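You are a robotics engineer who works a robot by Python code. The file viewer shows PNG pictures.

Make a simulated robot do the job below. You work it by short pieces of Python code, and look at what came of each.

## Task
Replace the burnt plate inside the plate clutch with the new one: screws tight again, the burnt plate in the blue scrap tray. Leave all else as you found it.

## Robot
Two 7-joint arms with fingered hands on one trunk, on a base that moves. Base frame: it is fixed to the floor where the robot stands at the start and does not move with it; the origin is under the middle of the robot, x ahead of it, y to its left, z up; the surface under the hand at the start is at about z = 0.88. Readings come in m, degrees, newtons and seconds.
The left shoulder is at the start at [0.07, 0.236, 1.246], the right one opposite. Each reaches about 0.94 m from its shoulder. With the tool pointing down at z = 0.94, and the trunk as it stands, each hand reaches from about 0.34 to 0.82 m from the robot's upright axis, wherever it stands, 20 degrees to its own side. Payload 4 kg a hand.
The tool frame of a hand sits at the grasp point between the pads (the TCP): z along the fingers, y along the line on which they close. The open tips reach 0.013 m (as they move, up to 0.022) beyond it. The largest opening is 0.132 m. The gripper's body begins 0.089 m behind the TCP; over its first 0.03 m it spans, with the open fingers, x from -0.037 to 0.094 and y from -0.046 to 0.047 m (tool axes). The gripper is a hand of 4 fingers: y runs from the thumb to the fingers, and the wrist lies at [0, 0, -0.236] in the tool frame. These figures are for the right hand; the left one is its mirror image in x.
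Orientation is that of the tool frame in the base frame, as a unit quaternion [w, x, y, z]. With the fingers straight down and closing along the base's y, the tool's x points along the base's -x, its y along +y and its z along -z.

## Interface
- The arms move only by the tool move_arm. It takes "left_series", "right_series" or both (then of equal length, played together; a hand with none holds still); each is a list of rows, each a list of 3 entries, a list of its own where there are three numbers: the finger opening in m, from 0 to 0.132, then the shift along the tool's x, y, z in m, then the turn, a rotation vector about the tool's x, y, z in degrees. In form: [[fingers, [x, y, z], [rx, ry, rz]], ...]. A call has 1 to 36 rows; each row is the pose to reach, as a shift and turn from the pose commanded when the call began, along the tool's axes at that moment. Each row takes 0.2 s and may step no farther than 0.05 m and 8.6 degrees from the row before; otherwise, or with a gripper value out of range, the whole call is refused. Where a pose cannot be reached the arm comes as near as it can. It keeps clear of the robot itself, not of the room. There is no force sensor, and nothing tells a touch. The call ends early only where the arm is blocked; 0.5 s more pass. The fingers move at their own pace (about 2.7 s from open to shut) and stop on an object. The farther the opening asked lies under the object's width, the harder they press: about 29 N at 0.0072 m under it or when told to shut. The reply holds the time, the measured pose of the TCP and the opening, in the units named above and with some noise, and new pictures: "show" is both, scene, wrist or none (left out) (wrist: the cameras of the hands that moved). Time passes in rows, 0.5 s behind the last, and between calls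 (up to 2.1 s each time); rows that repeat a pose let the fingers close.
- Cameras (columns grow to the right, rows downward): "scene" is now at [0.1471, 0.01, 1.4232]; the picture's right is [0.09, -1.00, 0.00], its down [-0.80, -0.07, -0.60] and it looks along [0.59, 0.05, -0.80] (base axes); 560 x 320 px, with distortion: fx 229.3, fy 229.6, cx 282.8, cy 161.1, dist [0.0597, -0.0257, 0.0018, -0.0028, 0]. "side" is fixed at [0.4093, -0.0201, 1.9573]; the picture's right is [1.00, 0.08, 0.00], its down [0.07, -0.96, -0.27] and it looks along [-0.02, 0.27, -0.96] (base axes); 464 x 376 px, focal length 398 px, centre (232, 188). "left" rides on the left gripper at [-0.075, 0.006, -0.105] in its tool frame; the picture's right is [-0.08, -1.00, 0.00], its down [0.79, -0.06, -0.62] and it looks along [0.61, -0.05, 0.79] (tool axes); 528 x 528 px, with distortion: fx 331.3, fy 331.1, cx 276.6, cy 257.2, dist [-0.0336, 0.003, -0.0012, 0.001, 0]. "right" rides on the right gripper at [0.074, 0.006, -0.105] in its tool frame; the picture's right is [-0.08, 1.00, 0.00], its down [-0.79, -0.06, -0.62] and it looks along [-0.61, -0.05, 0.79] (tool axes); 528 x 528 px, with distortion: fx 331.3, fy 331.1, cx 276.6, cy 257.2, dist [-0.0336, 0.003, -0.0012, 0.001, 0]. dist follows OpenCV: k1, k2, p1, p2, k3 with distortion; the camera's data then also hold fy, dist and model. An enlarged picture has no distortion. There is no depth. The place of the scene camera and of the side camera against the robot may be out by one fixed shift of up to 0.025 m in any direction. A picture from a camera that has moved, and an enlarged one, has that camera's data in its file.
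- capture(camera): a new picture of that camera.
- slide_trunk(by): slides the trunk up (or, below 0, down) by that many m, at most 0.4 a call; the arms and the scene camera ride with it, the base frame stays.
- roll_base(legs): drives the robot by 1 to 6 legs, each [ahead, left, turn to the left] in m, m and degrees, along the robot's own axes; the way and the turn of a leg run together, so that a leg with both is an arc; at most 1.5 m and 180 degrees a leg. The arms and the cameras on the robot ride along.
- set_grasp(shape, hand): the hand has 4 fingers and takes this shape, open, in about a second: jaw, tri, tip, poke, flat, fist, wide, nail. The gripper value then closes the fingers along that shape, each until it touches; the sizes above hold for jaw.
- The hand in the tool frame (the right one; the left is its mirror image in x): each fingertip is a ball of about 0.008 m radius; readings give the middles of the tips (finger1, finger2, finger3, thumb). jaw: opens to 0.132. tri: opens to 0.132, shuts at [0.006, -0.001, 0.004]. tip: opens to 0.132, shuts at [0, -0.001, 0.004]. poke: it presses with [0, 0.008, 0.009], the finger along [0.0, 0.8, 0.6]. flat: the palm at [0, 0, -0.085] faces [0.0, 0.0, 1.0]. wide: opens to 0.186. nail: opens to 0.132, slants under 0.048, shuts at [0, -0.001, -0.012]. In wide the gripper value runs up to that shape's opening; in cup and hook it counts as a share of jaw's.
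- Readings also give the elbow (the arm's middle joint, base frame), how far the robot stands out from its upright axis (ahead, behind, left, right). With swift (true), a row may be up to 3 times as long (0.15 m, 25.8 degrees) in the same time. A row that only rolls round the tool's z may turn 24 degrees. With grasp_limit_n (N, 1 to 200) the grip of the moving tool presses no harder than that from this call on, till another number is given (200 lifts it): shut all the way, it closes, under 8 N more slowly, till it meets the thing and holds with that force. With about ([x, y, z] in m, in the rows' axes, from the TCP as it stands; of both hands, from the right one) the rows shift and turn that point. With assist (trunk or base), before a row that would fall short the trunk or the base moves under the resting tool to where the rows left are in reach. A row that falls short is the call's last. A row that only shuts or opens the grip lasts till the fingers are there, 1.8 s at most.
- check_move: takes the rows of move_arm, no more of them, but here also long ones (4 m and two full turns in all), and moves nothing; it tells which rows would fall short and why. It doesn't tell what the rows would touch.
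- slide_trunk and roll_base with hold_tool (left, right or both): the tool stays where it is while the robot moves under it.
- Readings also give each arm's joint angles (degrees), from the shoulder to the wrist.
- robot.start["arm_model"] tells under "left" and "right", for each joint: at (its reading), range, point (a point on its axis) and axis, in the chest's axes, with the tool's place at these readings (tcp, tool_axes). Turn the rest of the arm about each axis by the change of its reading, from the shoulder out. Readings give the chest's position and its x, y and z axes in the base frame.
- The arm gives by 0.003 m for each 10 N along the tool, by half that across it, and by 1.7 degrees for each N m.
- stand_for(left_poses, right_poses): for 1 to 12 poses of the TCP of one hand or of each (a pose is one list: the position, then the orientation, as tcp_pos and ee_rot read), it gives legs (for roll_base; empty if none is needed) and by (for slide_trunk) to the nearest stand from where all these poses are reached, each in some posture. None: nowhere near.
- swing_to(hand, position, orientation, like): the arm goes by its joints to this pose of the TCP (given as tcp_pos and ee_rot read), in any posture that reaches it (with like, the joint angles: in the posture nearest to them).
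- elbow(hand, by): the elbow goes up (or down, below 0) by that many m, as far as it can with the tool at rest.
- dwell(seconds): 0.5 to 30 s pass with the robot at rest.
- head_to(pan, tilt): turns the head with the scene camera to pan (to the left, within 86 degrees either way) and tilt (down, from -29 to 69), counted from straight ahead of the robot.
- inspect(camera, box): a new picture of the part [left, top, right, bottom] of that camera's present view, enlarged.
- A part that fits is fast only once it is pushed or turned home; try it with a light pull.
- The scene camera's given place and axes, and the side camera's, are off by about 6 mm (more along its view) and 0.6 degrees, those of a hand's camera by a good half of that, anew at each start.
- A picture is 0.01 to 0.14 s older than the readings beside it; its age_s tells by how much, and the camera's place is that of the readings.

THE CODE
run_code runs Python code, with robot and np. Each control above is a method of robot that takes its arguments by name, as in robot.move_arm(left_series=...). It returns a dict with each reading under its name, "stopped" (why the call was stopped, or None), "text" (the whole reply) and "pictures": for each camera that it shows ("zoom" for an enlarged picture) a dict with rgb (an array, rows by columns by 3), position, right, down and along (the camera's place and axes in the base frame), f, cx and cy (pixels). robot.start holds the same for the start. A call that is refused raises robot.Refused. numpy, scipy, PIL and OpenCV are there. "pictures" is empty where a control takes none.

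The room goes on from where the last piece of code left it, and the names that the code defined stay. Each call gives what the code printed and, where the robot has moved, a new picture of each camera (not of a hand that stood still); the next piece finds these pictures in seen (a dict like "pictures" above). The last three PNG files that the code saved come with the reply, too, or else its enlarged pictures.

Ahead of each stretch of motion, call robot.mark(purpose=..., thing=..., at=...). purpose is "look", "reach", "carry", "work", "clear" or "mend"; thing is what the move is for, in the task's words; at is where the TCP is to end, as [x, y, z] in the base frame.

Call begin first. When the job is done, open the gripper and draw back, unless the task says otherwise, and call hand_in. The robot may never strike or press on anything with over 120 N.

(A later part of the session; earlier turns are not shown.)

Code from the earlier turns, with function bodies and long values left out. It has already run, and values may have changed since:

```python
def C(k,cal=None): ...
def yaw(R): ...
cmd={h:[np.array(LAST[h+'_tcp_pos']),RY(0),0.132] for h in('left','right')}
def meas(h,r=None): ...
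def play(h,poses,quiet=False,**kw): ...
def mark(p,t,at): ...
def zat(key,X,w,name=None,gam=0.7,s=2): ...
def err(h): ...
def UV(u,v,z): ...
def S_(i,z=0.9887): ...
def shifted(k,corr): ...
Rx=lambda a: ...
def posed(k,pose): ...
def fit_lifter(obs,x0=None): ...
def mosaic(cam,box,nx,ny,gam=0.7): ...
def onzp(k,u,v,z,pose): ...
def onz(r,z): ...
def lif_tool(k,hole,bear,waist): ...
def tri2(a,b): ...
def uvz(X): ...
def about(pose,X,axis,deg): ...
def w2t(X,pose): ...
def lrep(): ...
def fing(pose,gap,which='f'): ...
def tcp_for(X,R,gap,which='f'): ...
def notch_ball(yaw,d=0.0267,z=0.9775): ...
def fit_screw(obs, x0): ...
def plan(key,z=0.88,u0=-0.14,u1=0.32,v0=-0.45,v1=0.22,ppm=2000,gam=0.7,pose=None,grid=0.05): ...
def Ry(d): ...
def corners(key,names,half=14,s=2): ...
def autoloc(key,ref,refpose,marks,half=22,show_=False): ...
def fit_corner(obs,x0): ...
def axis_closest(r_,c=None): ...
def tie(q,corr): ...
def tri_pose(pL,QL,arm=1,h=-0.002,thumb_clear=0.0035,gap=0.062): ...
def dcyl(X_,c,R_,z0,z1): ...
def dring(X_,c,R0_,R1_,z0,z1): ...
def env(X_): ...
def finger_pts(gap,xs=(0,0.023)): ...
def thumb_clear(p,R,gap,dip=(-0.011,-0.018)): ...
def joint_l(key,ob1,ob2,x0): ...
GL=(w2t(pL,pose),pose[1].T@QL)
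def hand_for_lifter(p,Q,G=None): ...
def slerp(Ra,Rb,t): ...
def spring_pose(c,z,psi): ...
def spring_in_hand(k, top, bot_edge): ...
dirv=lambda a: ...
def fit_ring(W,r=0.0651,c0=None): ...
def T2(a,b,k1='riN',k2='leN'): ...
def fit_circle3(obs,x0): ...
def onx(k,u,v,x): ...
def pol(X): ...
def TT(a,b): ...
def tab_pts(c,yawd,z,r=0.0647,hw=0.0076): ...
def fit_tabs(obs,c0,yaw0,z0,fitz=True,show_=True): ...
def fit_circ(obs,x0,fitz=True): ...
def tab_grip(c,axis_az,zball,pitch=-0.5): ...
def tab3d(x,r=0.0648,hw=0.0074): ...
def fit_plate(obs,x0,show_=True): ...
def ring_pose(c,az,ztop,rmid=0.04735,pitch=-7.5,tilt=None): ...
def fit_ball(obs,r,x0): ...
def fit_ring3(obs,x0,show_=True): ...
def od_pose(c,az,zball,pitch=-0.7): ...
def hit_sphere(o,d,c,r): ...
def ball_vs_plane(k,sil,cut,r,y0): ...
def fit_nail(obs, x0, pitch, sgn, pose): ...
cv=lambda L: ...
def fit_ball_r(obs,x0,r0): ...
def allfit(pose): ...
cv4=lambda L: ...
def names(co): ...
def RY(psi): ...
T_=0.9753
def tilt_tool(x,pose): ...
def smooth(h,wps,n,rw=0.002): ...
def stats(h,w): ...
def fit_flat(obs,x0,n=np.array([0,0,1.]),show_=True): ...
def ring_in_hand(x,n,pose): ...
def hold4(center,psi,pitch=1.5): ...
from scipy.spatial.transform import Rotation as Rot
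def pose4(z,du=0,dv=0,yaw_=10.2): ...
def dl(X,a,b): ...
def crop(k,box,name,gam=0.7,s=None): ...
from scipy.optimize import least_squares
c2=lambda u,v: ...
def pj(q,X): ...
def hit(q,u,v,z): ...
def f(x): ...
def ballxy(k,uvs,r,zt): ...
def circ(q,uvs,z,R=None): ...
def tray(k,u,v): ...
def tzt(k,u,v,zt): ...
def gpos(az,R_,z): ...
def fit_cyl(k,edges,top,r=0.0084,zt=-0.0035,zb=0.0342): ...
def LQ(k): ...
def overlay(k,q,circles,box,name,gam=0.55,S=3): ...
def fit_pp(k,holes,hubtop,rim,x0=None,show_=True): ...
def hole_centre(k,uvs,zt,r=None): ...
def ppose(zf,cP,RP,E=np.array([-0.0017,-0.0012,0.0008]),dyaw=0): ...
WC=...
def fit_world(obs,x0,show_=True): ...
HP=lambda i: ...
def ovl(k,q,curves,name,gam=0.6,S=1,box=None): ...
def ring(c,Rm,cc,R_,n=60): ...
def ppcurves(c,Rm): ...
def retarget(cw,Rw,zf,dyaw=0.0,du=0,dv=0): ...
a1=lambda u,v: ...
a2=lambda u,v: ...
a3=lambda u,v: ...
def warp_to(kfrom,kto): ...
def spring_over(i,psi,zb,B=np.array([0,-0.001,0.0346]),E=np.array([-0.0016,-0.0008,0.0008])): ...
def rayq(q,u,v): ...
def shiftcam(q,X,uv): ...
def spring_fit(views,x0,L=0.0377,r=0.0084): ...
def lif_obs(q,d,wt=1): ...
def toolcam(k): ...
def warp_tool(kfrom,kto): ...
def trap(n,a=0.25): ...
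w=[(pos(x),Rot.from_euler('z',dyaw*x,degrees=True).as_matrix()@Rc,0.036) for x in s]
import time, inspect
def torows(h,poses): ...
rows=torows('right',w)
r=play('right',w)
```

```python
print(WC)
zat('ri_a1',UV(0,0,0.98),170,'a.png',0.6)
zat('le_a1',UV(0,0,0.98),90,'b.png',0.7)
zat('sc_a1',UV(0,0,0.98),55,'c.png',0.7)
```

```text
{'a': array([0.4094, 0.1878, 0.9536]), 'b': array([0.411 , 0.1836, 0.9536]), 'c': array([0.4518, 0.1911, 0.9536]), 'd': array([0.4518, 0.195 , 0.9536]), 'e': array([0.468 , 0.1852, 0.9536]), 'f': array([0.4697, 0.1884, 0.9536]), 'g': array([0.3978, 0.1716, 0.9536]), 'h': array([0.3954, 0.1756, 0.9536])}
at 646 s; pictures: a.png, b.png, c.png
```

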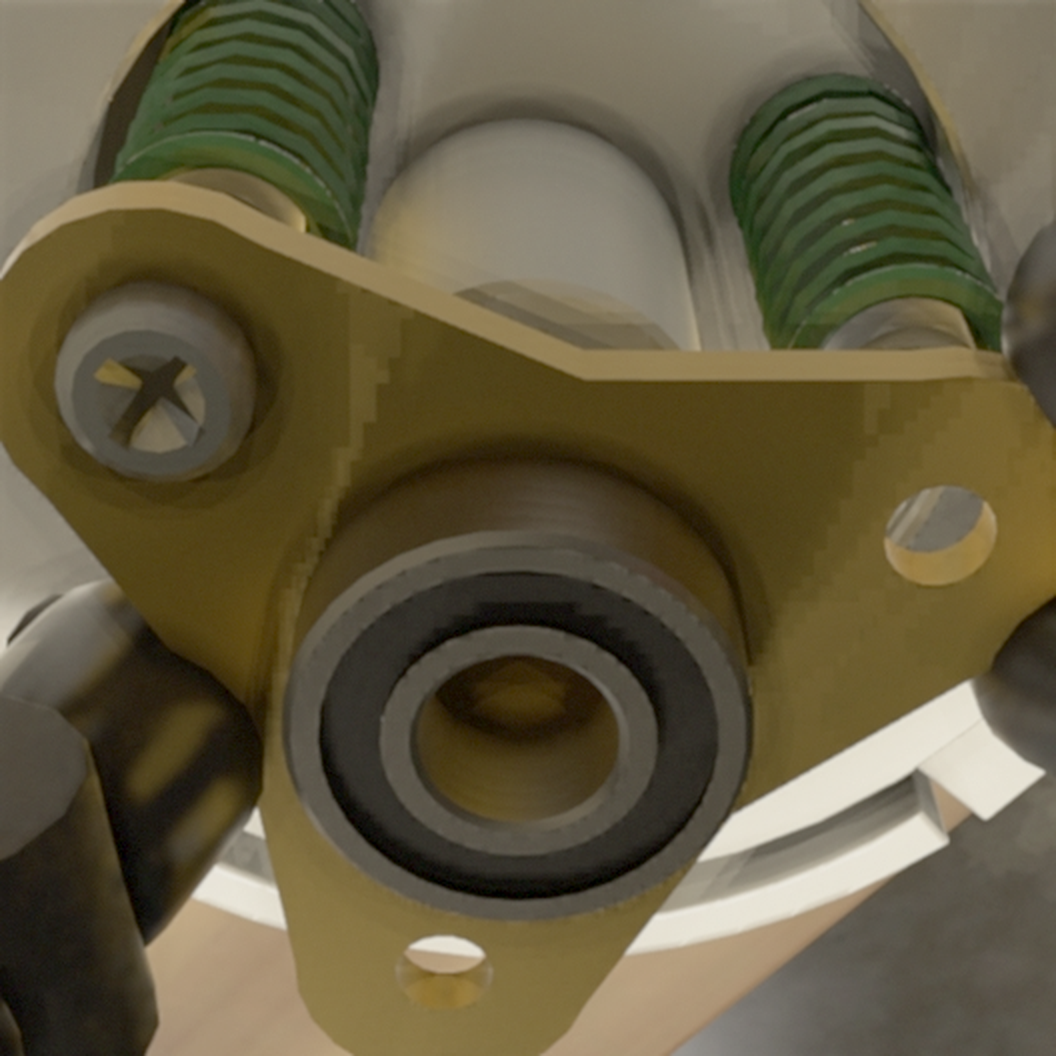

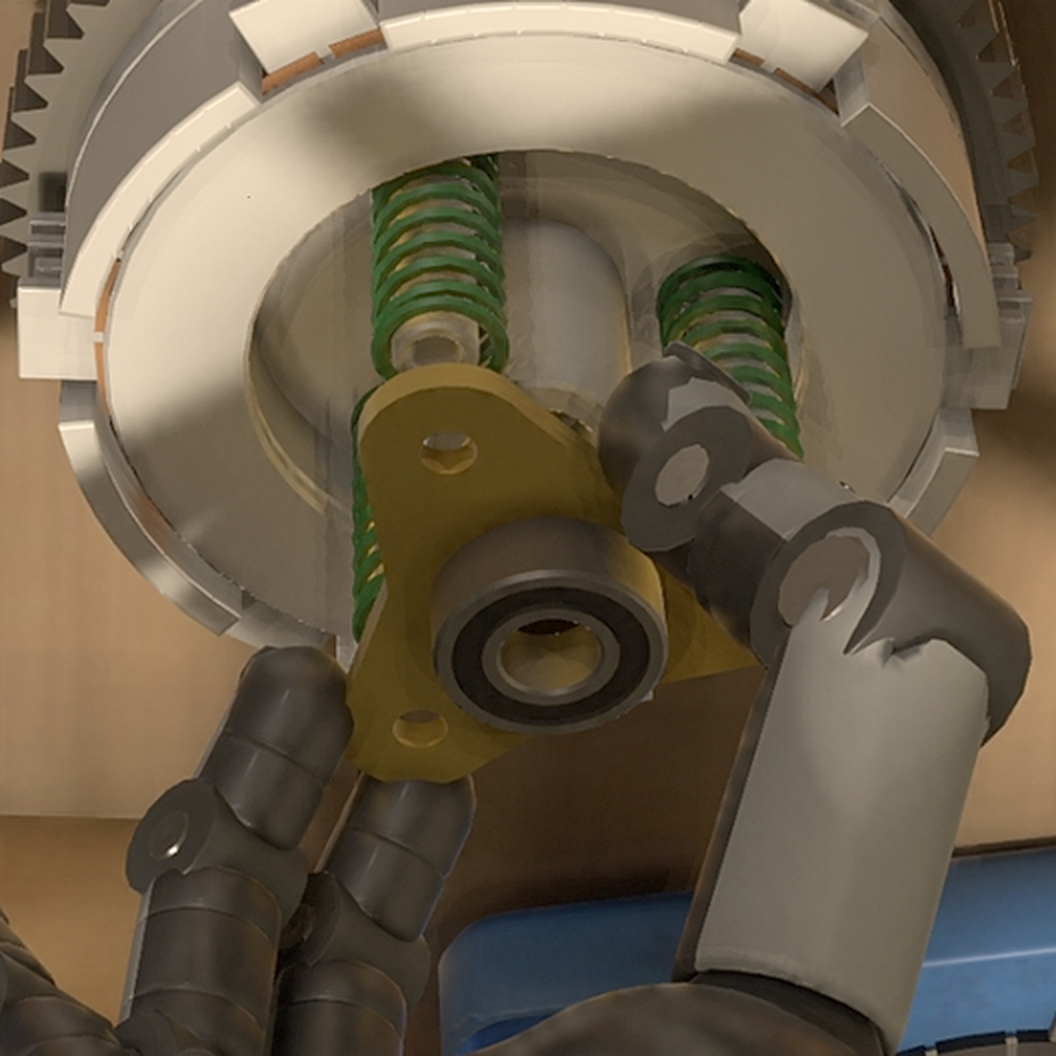

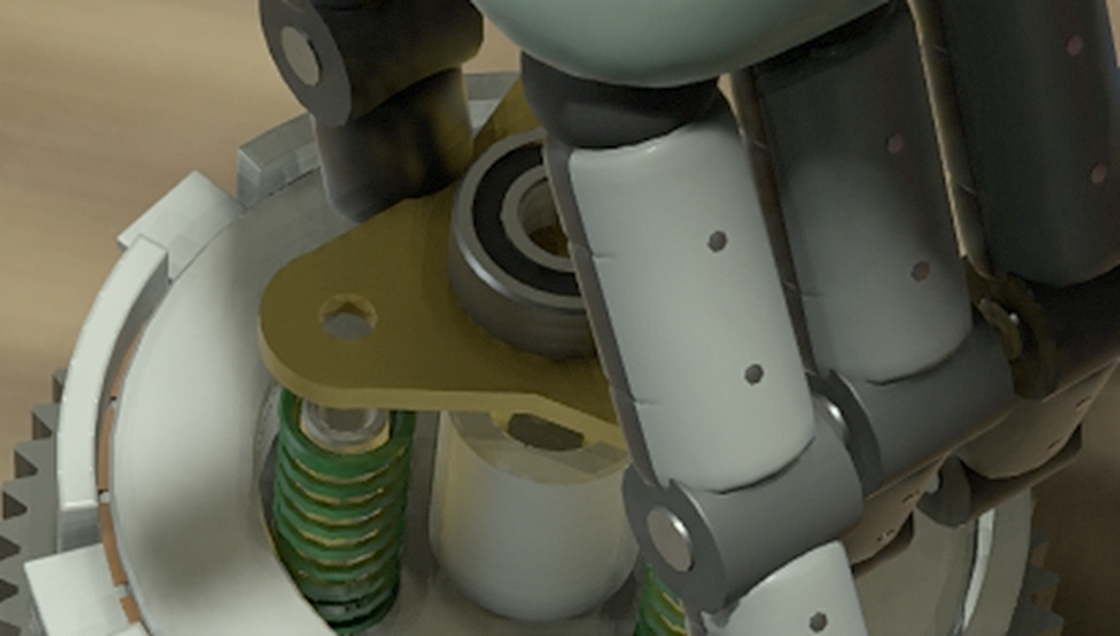

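```python
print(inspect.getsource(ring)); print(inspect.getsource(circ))
print([np.round(uvz(S_(i,T_)),2) for i in range(3)])
zat('ri_a2',UV(0,0,0.965),300,None,0.6)
def clutch_curves():
    cs=[(ring(S_(i,T_),0.0052) if True else None,'red') for i in range(3)]
    cs+=[(ring(UV(0,0,0.951),0.0356),'cyan'),([WC[k] for k in WC],'magenta'),(ring(UV(0,0,0.9536),0.0565),'yellow'),(ring(UV(0,0,0.9536),0.0606),'yellow')]
    return cs
ovl('ri_a2',C('ri_a2'),clutch_curves(),'a.png')
ovl('le_a1',C('le_a1'),clutch_curves(),'b.png')
ovl('sc_a1',C('sc_a1'),clutch_curves(),'c.png')
```

```text
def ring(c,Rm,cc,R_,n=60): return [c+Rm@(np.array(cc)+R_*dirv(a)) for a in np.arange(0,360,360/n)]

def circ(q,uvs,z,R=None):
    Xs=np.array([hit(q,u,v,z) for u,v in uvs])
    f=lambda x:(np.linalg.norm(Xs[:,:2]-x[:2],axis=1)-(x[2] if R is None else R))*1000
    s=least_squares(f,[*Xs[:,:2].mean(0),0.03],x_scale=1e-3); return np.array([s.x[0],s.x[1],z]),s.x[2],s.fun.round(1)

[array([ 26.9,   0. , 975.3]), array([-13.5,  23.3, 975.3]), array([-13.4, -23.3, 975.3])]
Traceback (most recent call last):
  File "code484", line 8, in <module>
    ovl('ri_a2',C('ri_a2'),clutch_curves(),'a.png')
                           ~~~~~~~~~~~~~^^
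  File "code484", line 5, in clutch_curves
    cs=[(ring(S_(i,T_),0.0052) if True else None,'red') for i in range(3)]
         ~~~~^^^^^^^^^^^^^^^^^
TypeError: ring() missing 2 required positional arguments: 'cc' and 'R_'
at 646 s; pictures: 2014_zoom.png
```

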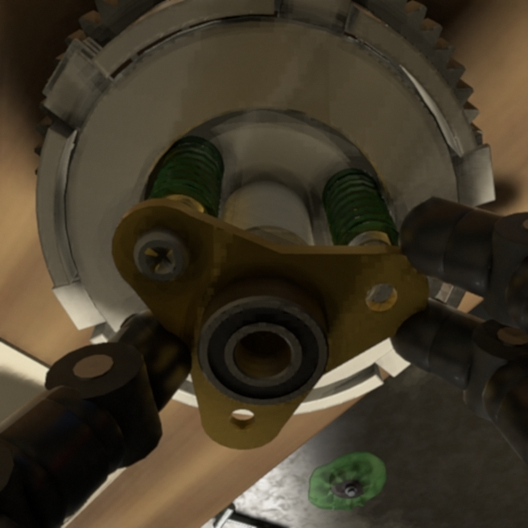

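```python
I3=np.eye(3)
def rg(c,R_,n=60): return ring(np.array(c),I3,[0,0,0],R_,n)
def clutch_curves():
    cs=[(rg(S_(i,T_),0.0052,24),'red') for i in range(3)]
    cs+=[(rg(UV(0,0,0.951),0.0356),'cyan'),([WC[k] for k in WC],'magenta'),(rg(UV(0,0,0.9536),0.0565,120),'yellow'),(rg(UV(0,0,0.9536),0.0606,120),'yellow')]
    return cs
ovl('ri_a2',C('ri_a2'),clutch_curves(),'a.png')
ovl('le_a1',C('le_a1'),clutch_curves(),'b.png')
ovl('sc_a1',C('sc_a1'),clutch_curves(),'c.png')
for k in WC: print(k,pj(C('le_a1'),WC[k]).round(0),pj(C('ri_a2'),WC[k]).round(0),pj(C('sc_a1'),WC[k]).round(0))
```

```text
a [376.  22.] [405. 812.] [ 65. 490.]
b [381.  52.] [418. 794.] [101. 491.]
c [725.  63.] [194. 657.] [173. 229.]
d [735.  37.] [176. 670.] [146. 219.]
e [840. 125.] [132. 558.] [263. 152.]
f [861. 106.] [108. 563.] [245. 136.]
g [253. 111.] [525. 805.] [148. 608.]
h [241.  81.] [515. 825.] [110. 612.]
at 646 s; pictures: a.png, b.png, c.png
```

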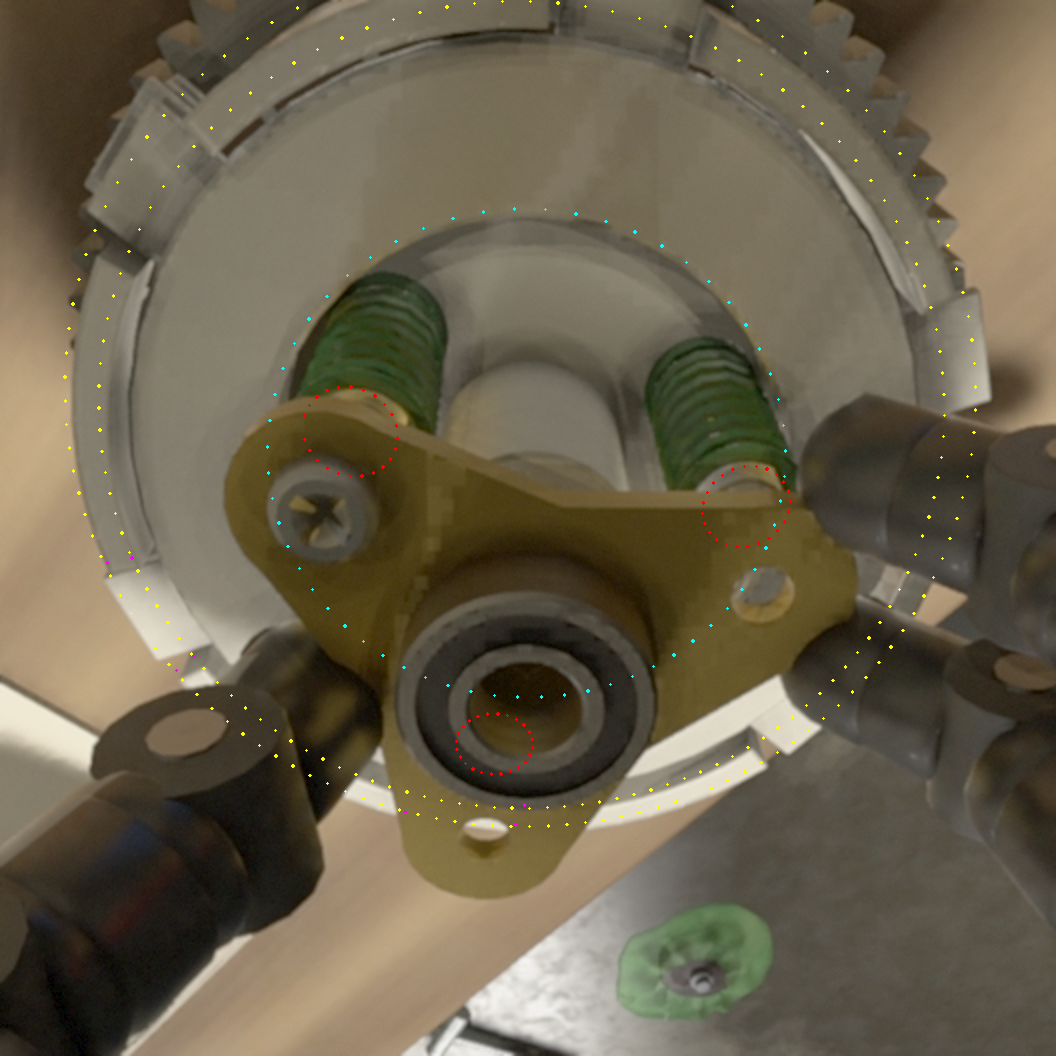

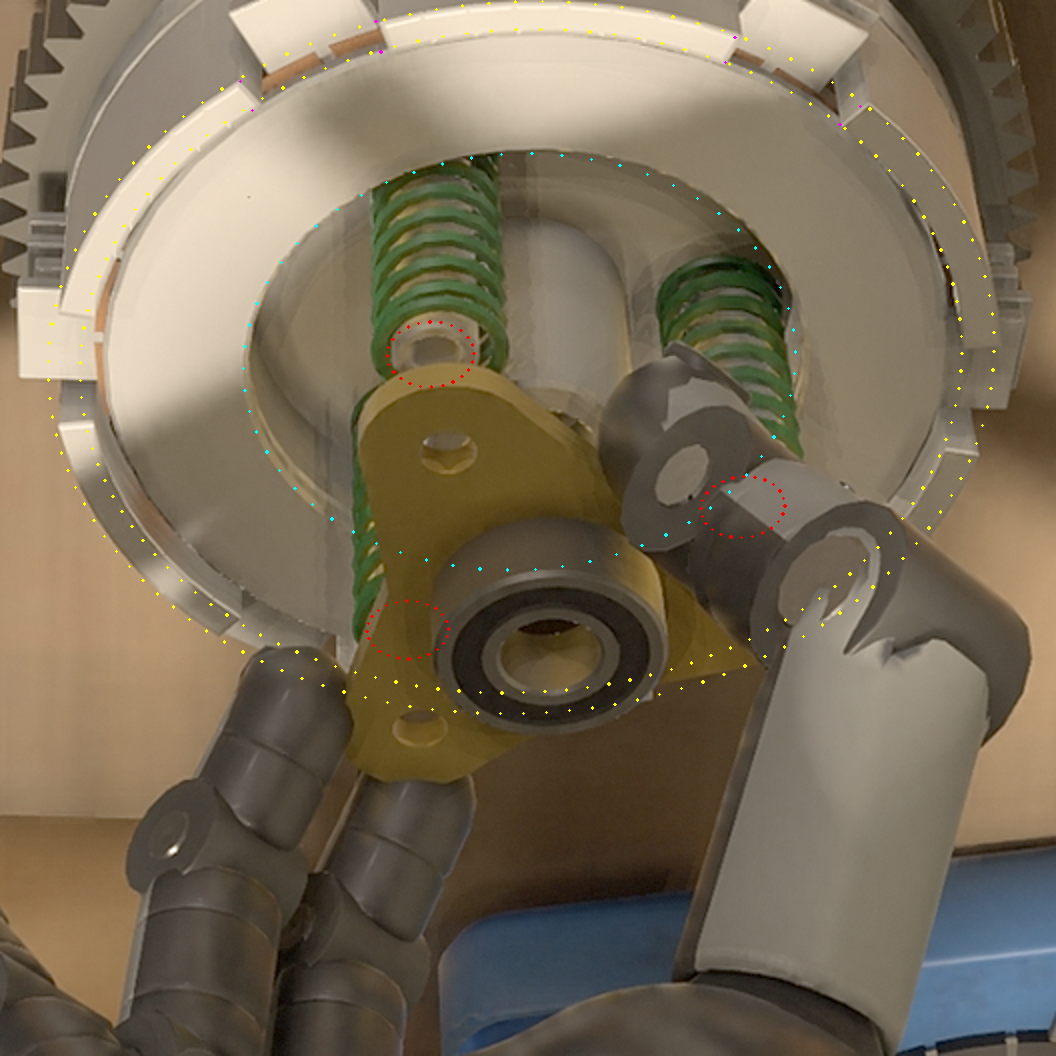

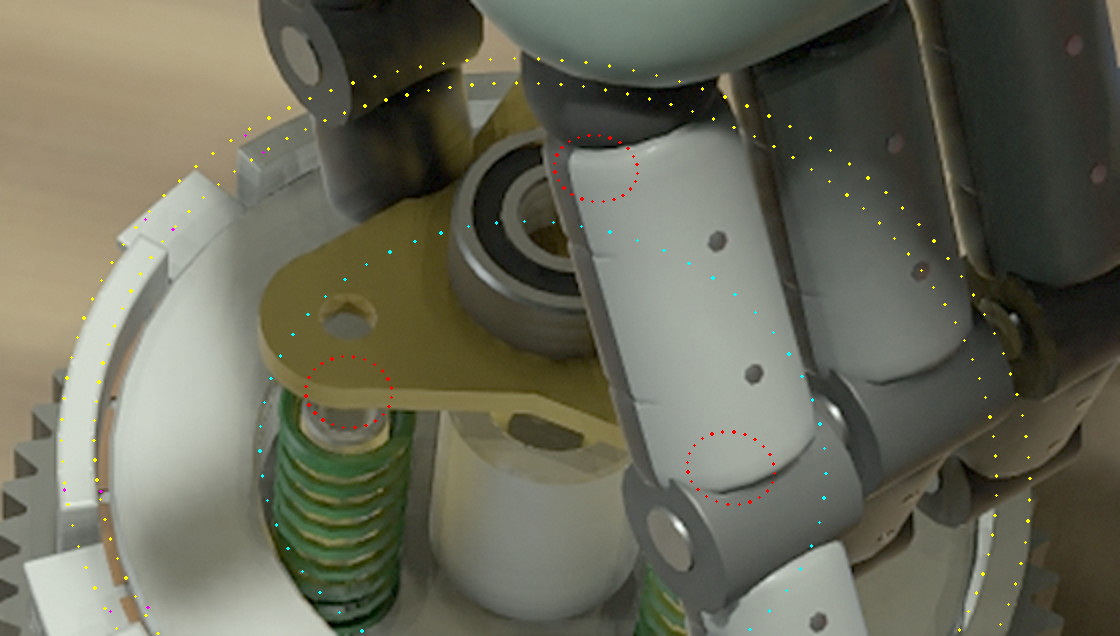

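```python
ql=tie(C('le_a1'),[(S_(1,T_),435,349),(WC['a'],380,19),(WC['b'],385,49),(WC['c'],731,61),(WC['d'],740,35),(WC['g'],257,108),(WC['h'],245,80)])
qs=tie(C('sc_a1'),[(S_(1,T_),345,409),(WC['a'],60,505),(WC['b'],98,505),(WC['c'],168,248),(WC['d'],140,234),(WC['f'],240,152)])
def tiec(q,circs,pts=[],dof=3):
    p0=np.array(q['position'])
    def mk(x):
        r=dict(q); r['position']=p0+x[0]*q['right']+x[1]*q['down']+(x[2]*q['along'] if dof==3 else 0); return r
    def f(x):
        r=mk(x); o=[]
        for c,R_,uvs in circs:
            for u,v in uvs: o.append((np.linalg.norm(hit(r,u,v,c[2])[:2]-c[:2])-R_)*1000)
        for X,u,v in pts: o+=list(((hit(r,u,v,X[2])-X)[:2])*1000)
        return np.r_[o,x[2]*200]
    s=least_squares(f,np.zeros(3),x_scale=1e-3); print('tiec mm',(s.x*1000).round(2),s.fun.round(2)); return mk(s.x)
crop('ri_a2',(0,0,560,700),'a.png'); crop('ri_a2',(500,0,1056,860),'b.png')
```

```text
tie mm [-0.54  0.34] [ 0.3  2.9  0.7 -0.1  0.5  0.3 -1.2 -1.  -0.4 -0.6  0.2 -0.1  0.  -1.3]
tie mm [ 0.58 -2.02] [-1.  -0.4 -0.   1.  -1.5  2.7  0.7 -3.   1.1  0.8  1.  -1.2]
a.png origin2x (0, 0) scale 1.0
b.png origin2x (500, 0) scale 1.0
at 646 s; pictures: a.png, b.png
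```

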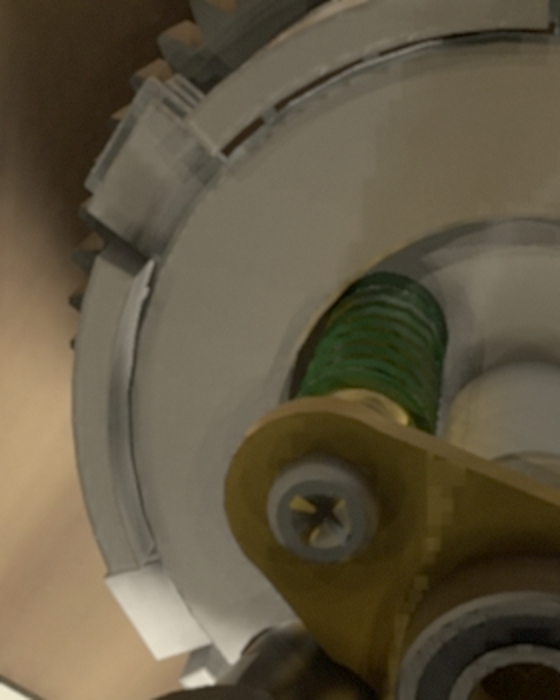

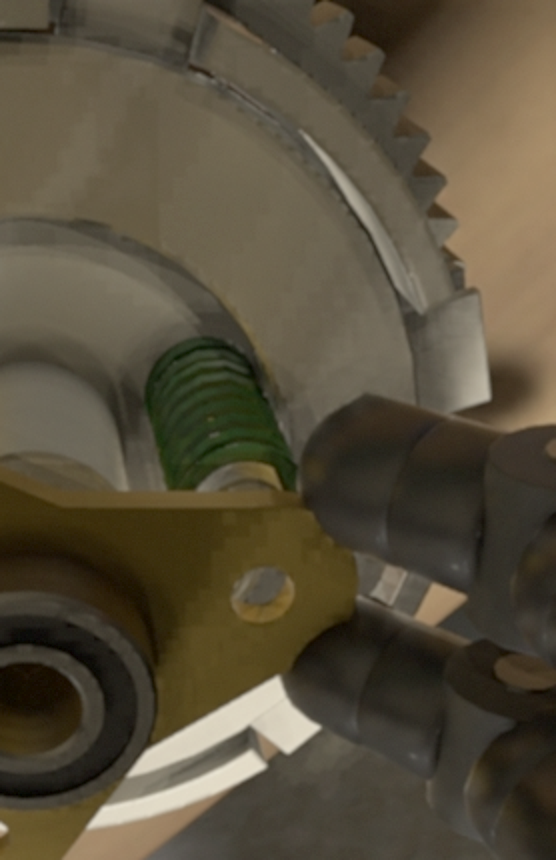

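```python
qr2=tiec(C('ri_a2'),[(UV(0,0,0.9536),0.0606,[(72,400),(80,490),(100,556),(592,829),(700,803),(765,766),(350,797)]),(UV(0,0,0.9536),0.0565,[(500,30),(400,47),(300,95),(692,66),(620,805),(750,747)]),(UV(0,0,0.951),0.0356,[(525,217),(450,232),(620,227),(700,275),(330,300)])])
dsh=qr2['position']-C('ri_a2')['position']; print(dsh*1000)
qr=dict(C('ri_a1')); qr['position']=qr['position']+dsh
obs=lif_obs(qr,dict(s2=(150,402),h1=(940,535),h0=(444,972),b=(517,740),n12=(585,380)),0.5)+lif_obs(ql,dict(h0=(449,453),h1=(420,729),b=(550,656)))+lif_obs(qs,dict(h0=(347,317),n01=(535,396)))
x,(cw,Rw)=fit_world(obs,[*UV(0,0,0.9925),0,0,120])
for i in range(3): print(i,uvz(cw+Rw@HP(i)).round(2),uvz(S_((i+1)%3,T_)).round(2))
cs=[(rg(S_(i,T_),0.0052,24),'red') for i in range(3)]+[(ring(cw,Rw,HP(i),0.0033,20),'cyan') for i in range(3)]+[(ring(cw,Rw,[0,0,0.01],0.014),'cyan'),(ring(cw,Rw,HP(2)+[0,0,0.0044],0.0047,20),'cyan')]
ovl('ri_a1',qr,cs,'a.png')
```

```text
tiec mm [-0.22 -1.02 -1.52] [-0.01  0.27  0.39  0.32  0.84 -0.13 -0.21 -0.83 -0.85 -1.17 -0.96  0.18 -1.02  0.74  0.3   1.37  1.01  0.86 -0.3 ]
[ 1.5337 -0.8703  0.5329]
centre [  0.9   0.4 992.8] tilt [-0.33  2.58] yaw 119.65 res [ 2.5  4.3  2.3 -0.2  1.2 -0.1  0.7 -0.2  0.3 -0.2 -0.6 -2.3  0.7 -1.   2.8 -2.   1.4 -2.3  0.  -7.9]
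0 [-12.4  23.8 993.4] [-13.5  23.3 975.3]
1 [-12.7 -22.8 993.4] [-13.4 -23.3 975.3]
2 [ 27.7   0.3 991.6] [ 26.9   0.  975.3]
at 646 s; pictures: a.png
```

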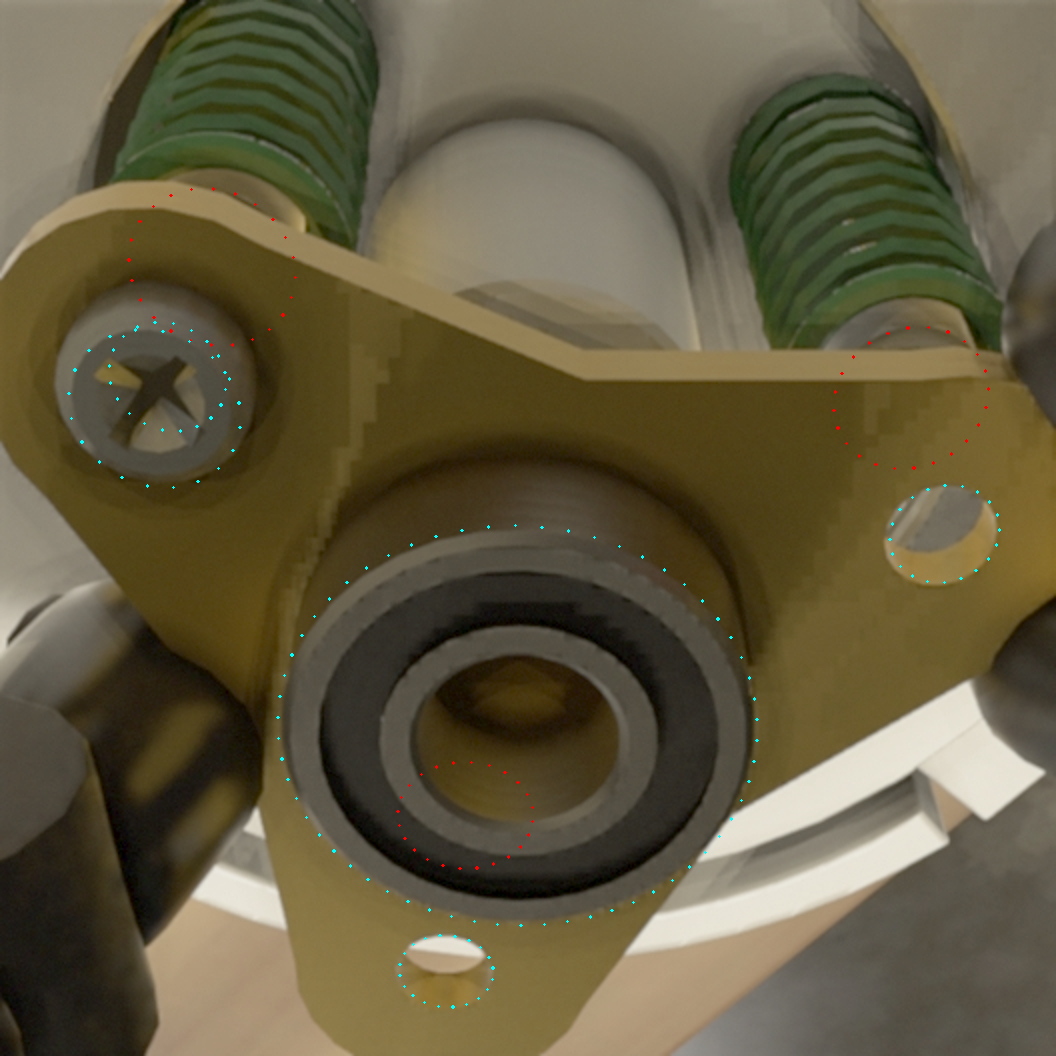

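```python
for drop in (0,1):
    d=dict(h1=(940,535),h0=(444,972),b=(517,740),n12=(585,380))
    if not drop: d['s2']=(150,402)
    obs=lif_obs(qr,d,0.5)+lif_obs(ql,dict(h0=(449,453),h1=(420,729),b=(550,656)))+lif_obs(qs,dict(h0=(347,317)))
    x,(cw,Rw)=fit_world(obs,[*UV(0,0,0.9925),0,0,120])
    for i in range(3): print(i,uvz(cw+Rw@HP(i)).round(2))
print('tool tilt',np.degrees(cmd['right'][1][:,2][:2]).round(2), 'lifter normal in tool',np.degrees((cmd['right'][1].T@Rw[:,2])[:2]).round(2),'GL',np.degrees(GL[1][:,2][:2]).round(2))
print(w2t(cw,meas('right'))*1000)
cs=[(ring(cw,Rw,HP(i),0.0033,20),'cyan') for i in range(3)]+[(ring(cw,Rw,HP(i),0.0095,40),'cyan') for i in range(3)]+[(ring(cw,Rw,[0,0,0.01],0.014),'cyan')]
ovl('le_a1',ql,cs,'b.png',box=(200,250,900,850),S=2); ovl('sc_a1',qs,cs,'c.png'); ovl('ri_a1',qr,cs,'a.png')
```

```text
centre [  0.9   0.5 992.9] tilt [-0.35  2.81] yaw 119.63 res [ 2.2  0.1  0.9  0.4  0.2 -0.3  0.1 -0.3  2.2  3.8 -0.1 -1.6  1.  -0.4  3.6 -1.6  1.5 -3.2]
0 [-12.4  23.8 993.6]
1 [-12.7 -22.8 993.5]
2 [ 27.8   0.3 991.5]
centre [  0.9   0.5 993. ] tilt [-0.22  2.16] yaw 119.67 res [ 2.2 -0.1  1.2  0.2  1.1  0.8  0.1  0.5 -0.5 -1.9  0.9 -0.7  2.4 -1.   1.4 -2.7]
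0 [-12.4  23.8 993.5]
1 [-12.7 -22.8 993.4]
2 [ 27.8   0.3 991.9]
tool tilt [-2.16 -1.71] lifter normal in tool [0.8  1.25] GL [-0.9  2.6]
[ 5.6043 -5.9528  1.07  ]
at 646 s; pictures: b.png, c.png, a.png
```

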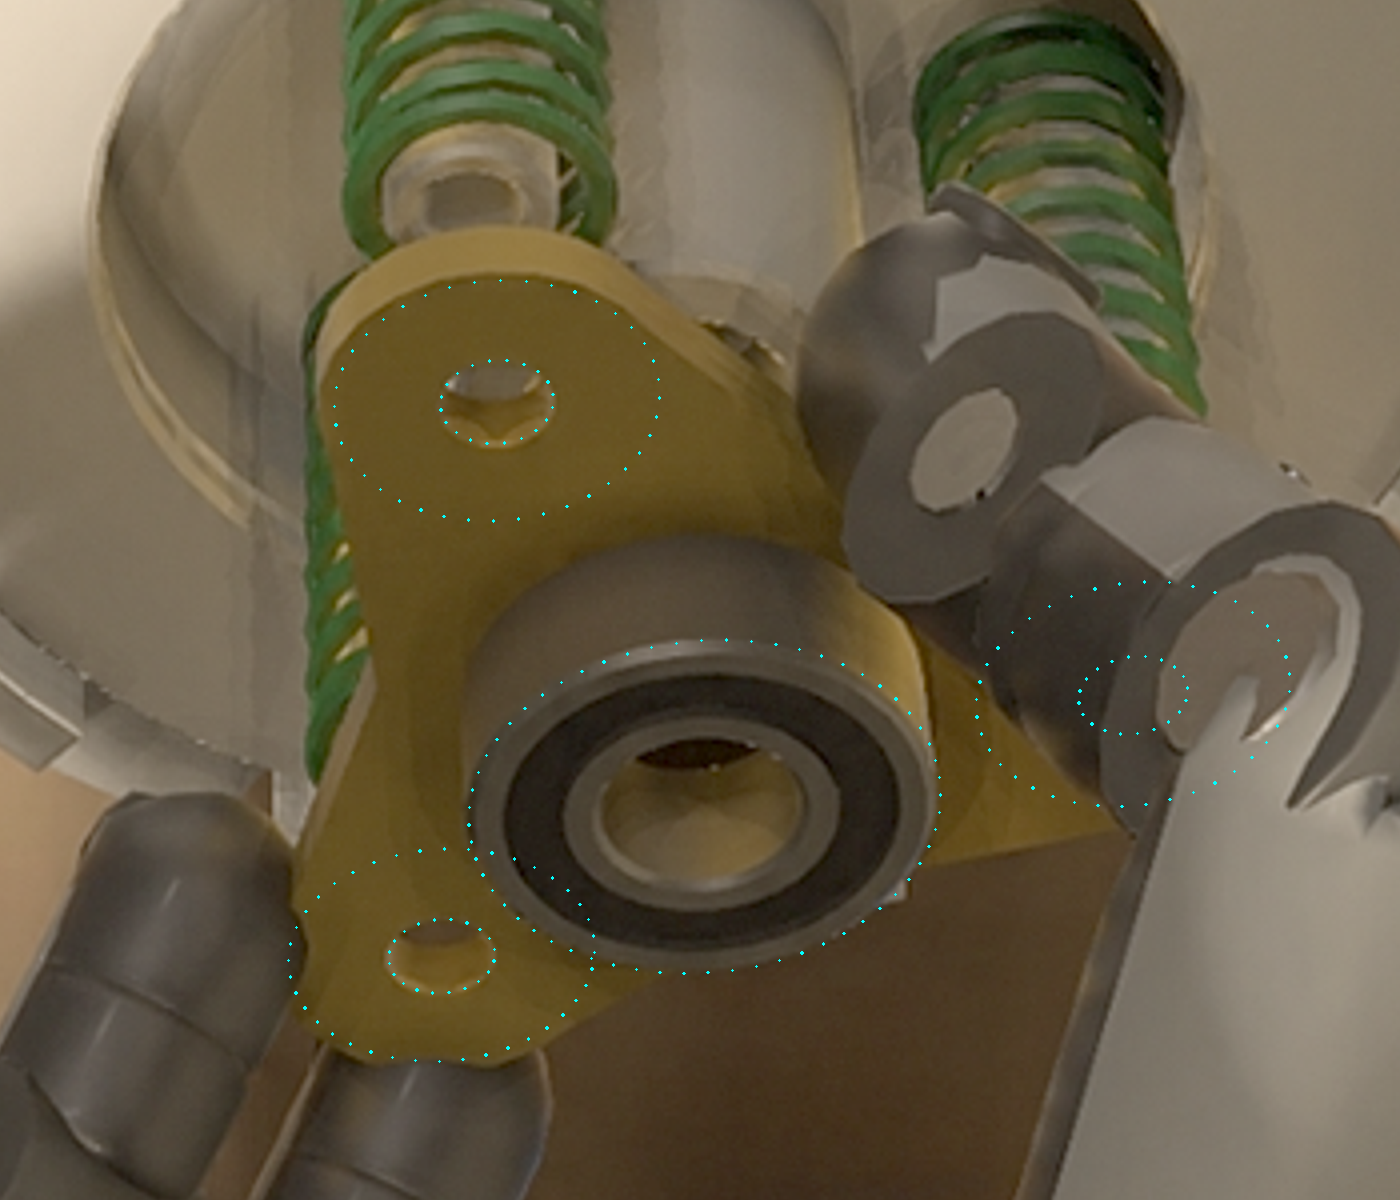

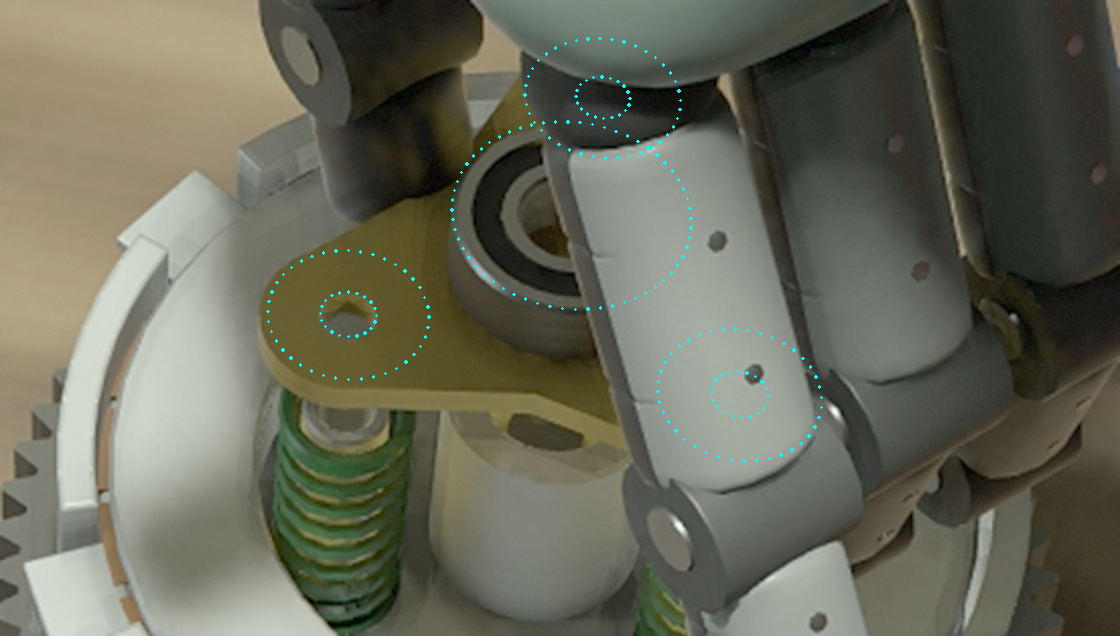

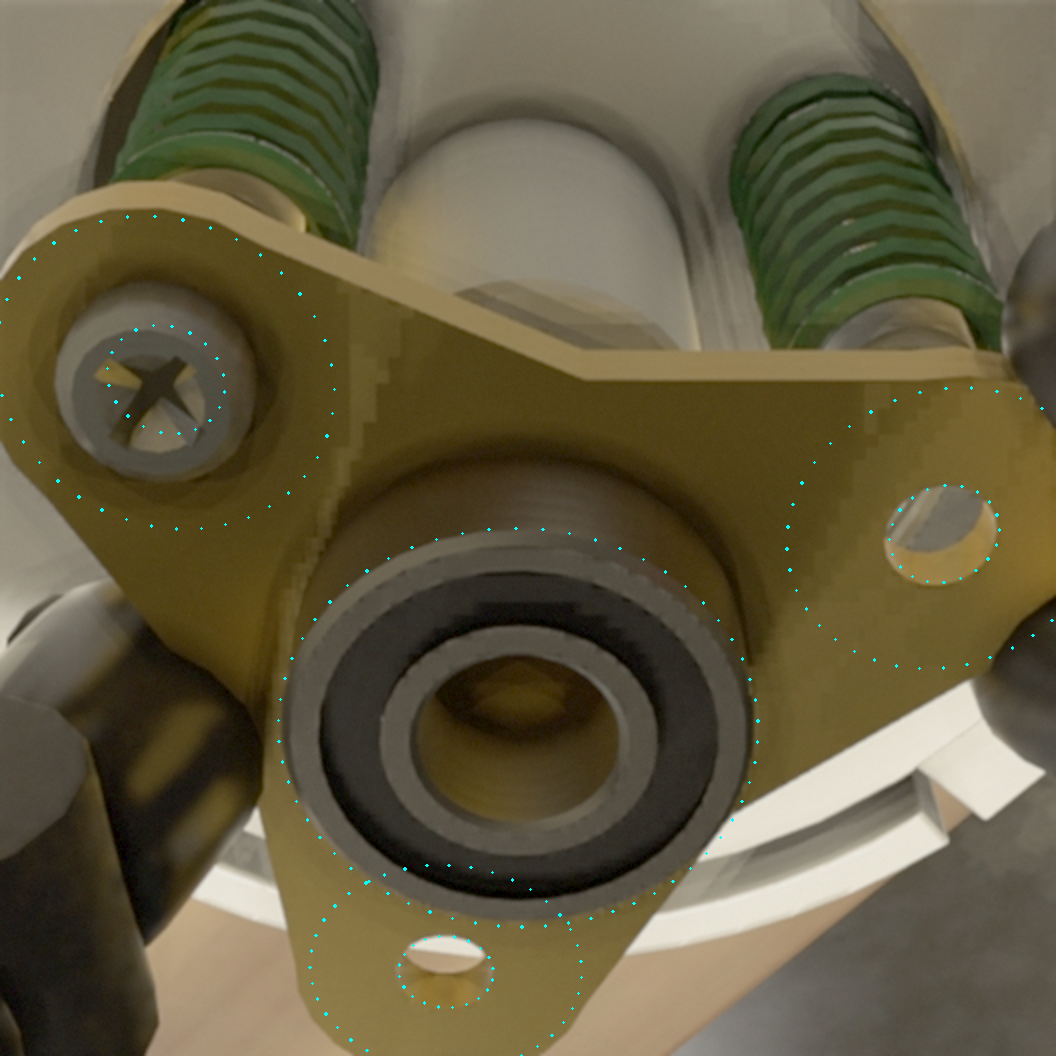

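```python
Rw_=Rot.from_rotvec(np.radians([-0.2,1.8,0])).as_matrix()@Rot.from_euler('z',129.67,degrees=True).as_matrix()
p1,R1=retarget(cw,Rw_,0.9895,120); p2,R2=retarget(cw,Rw_,0.9815,120)
w=smooth('right',[(p1,R1,0.036)],3); w+=[(p1+(p2-p1)*s,R2,0.036) for s in (0.15,0.38,0.62,0.85,1)]
mark('carry','lifter plate',p2)
r=play('right',w)
zat('ri_a3',UV(0,0,0.975),190,'a.png',0.6)
zat('le_a3',UV(0,0,0.975),90,'b.png',0.7)
zat('sc_a3',UV(0,0,0.975),55,'c.png',0.7)
```

```text
right t 648.4 pos [0.4309 0.1328 0.9829] yaw 147.2 err mm [-2.6969 -0.2555  0.7961] rot err [-0.25  0.15 -0.37] gap 0.0462 stopped None
   tips [[0.0236, 0.0306, 0.005], [0.0, 0.0297, 0.0046], [-0.0225, 0.086, 0.0011], [0.0, -0.0331, 0.0047]] j [125.8, 5.5, -123.1, 108.9, -52.9, 26.1, -28.3] chest [0.0037, 0.003, 1.2472]
at 648 s; pictures: scene, right, side, a.png, b.png, c.png
```

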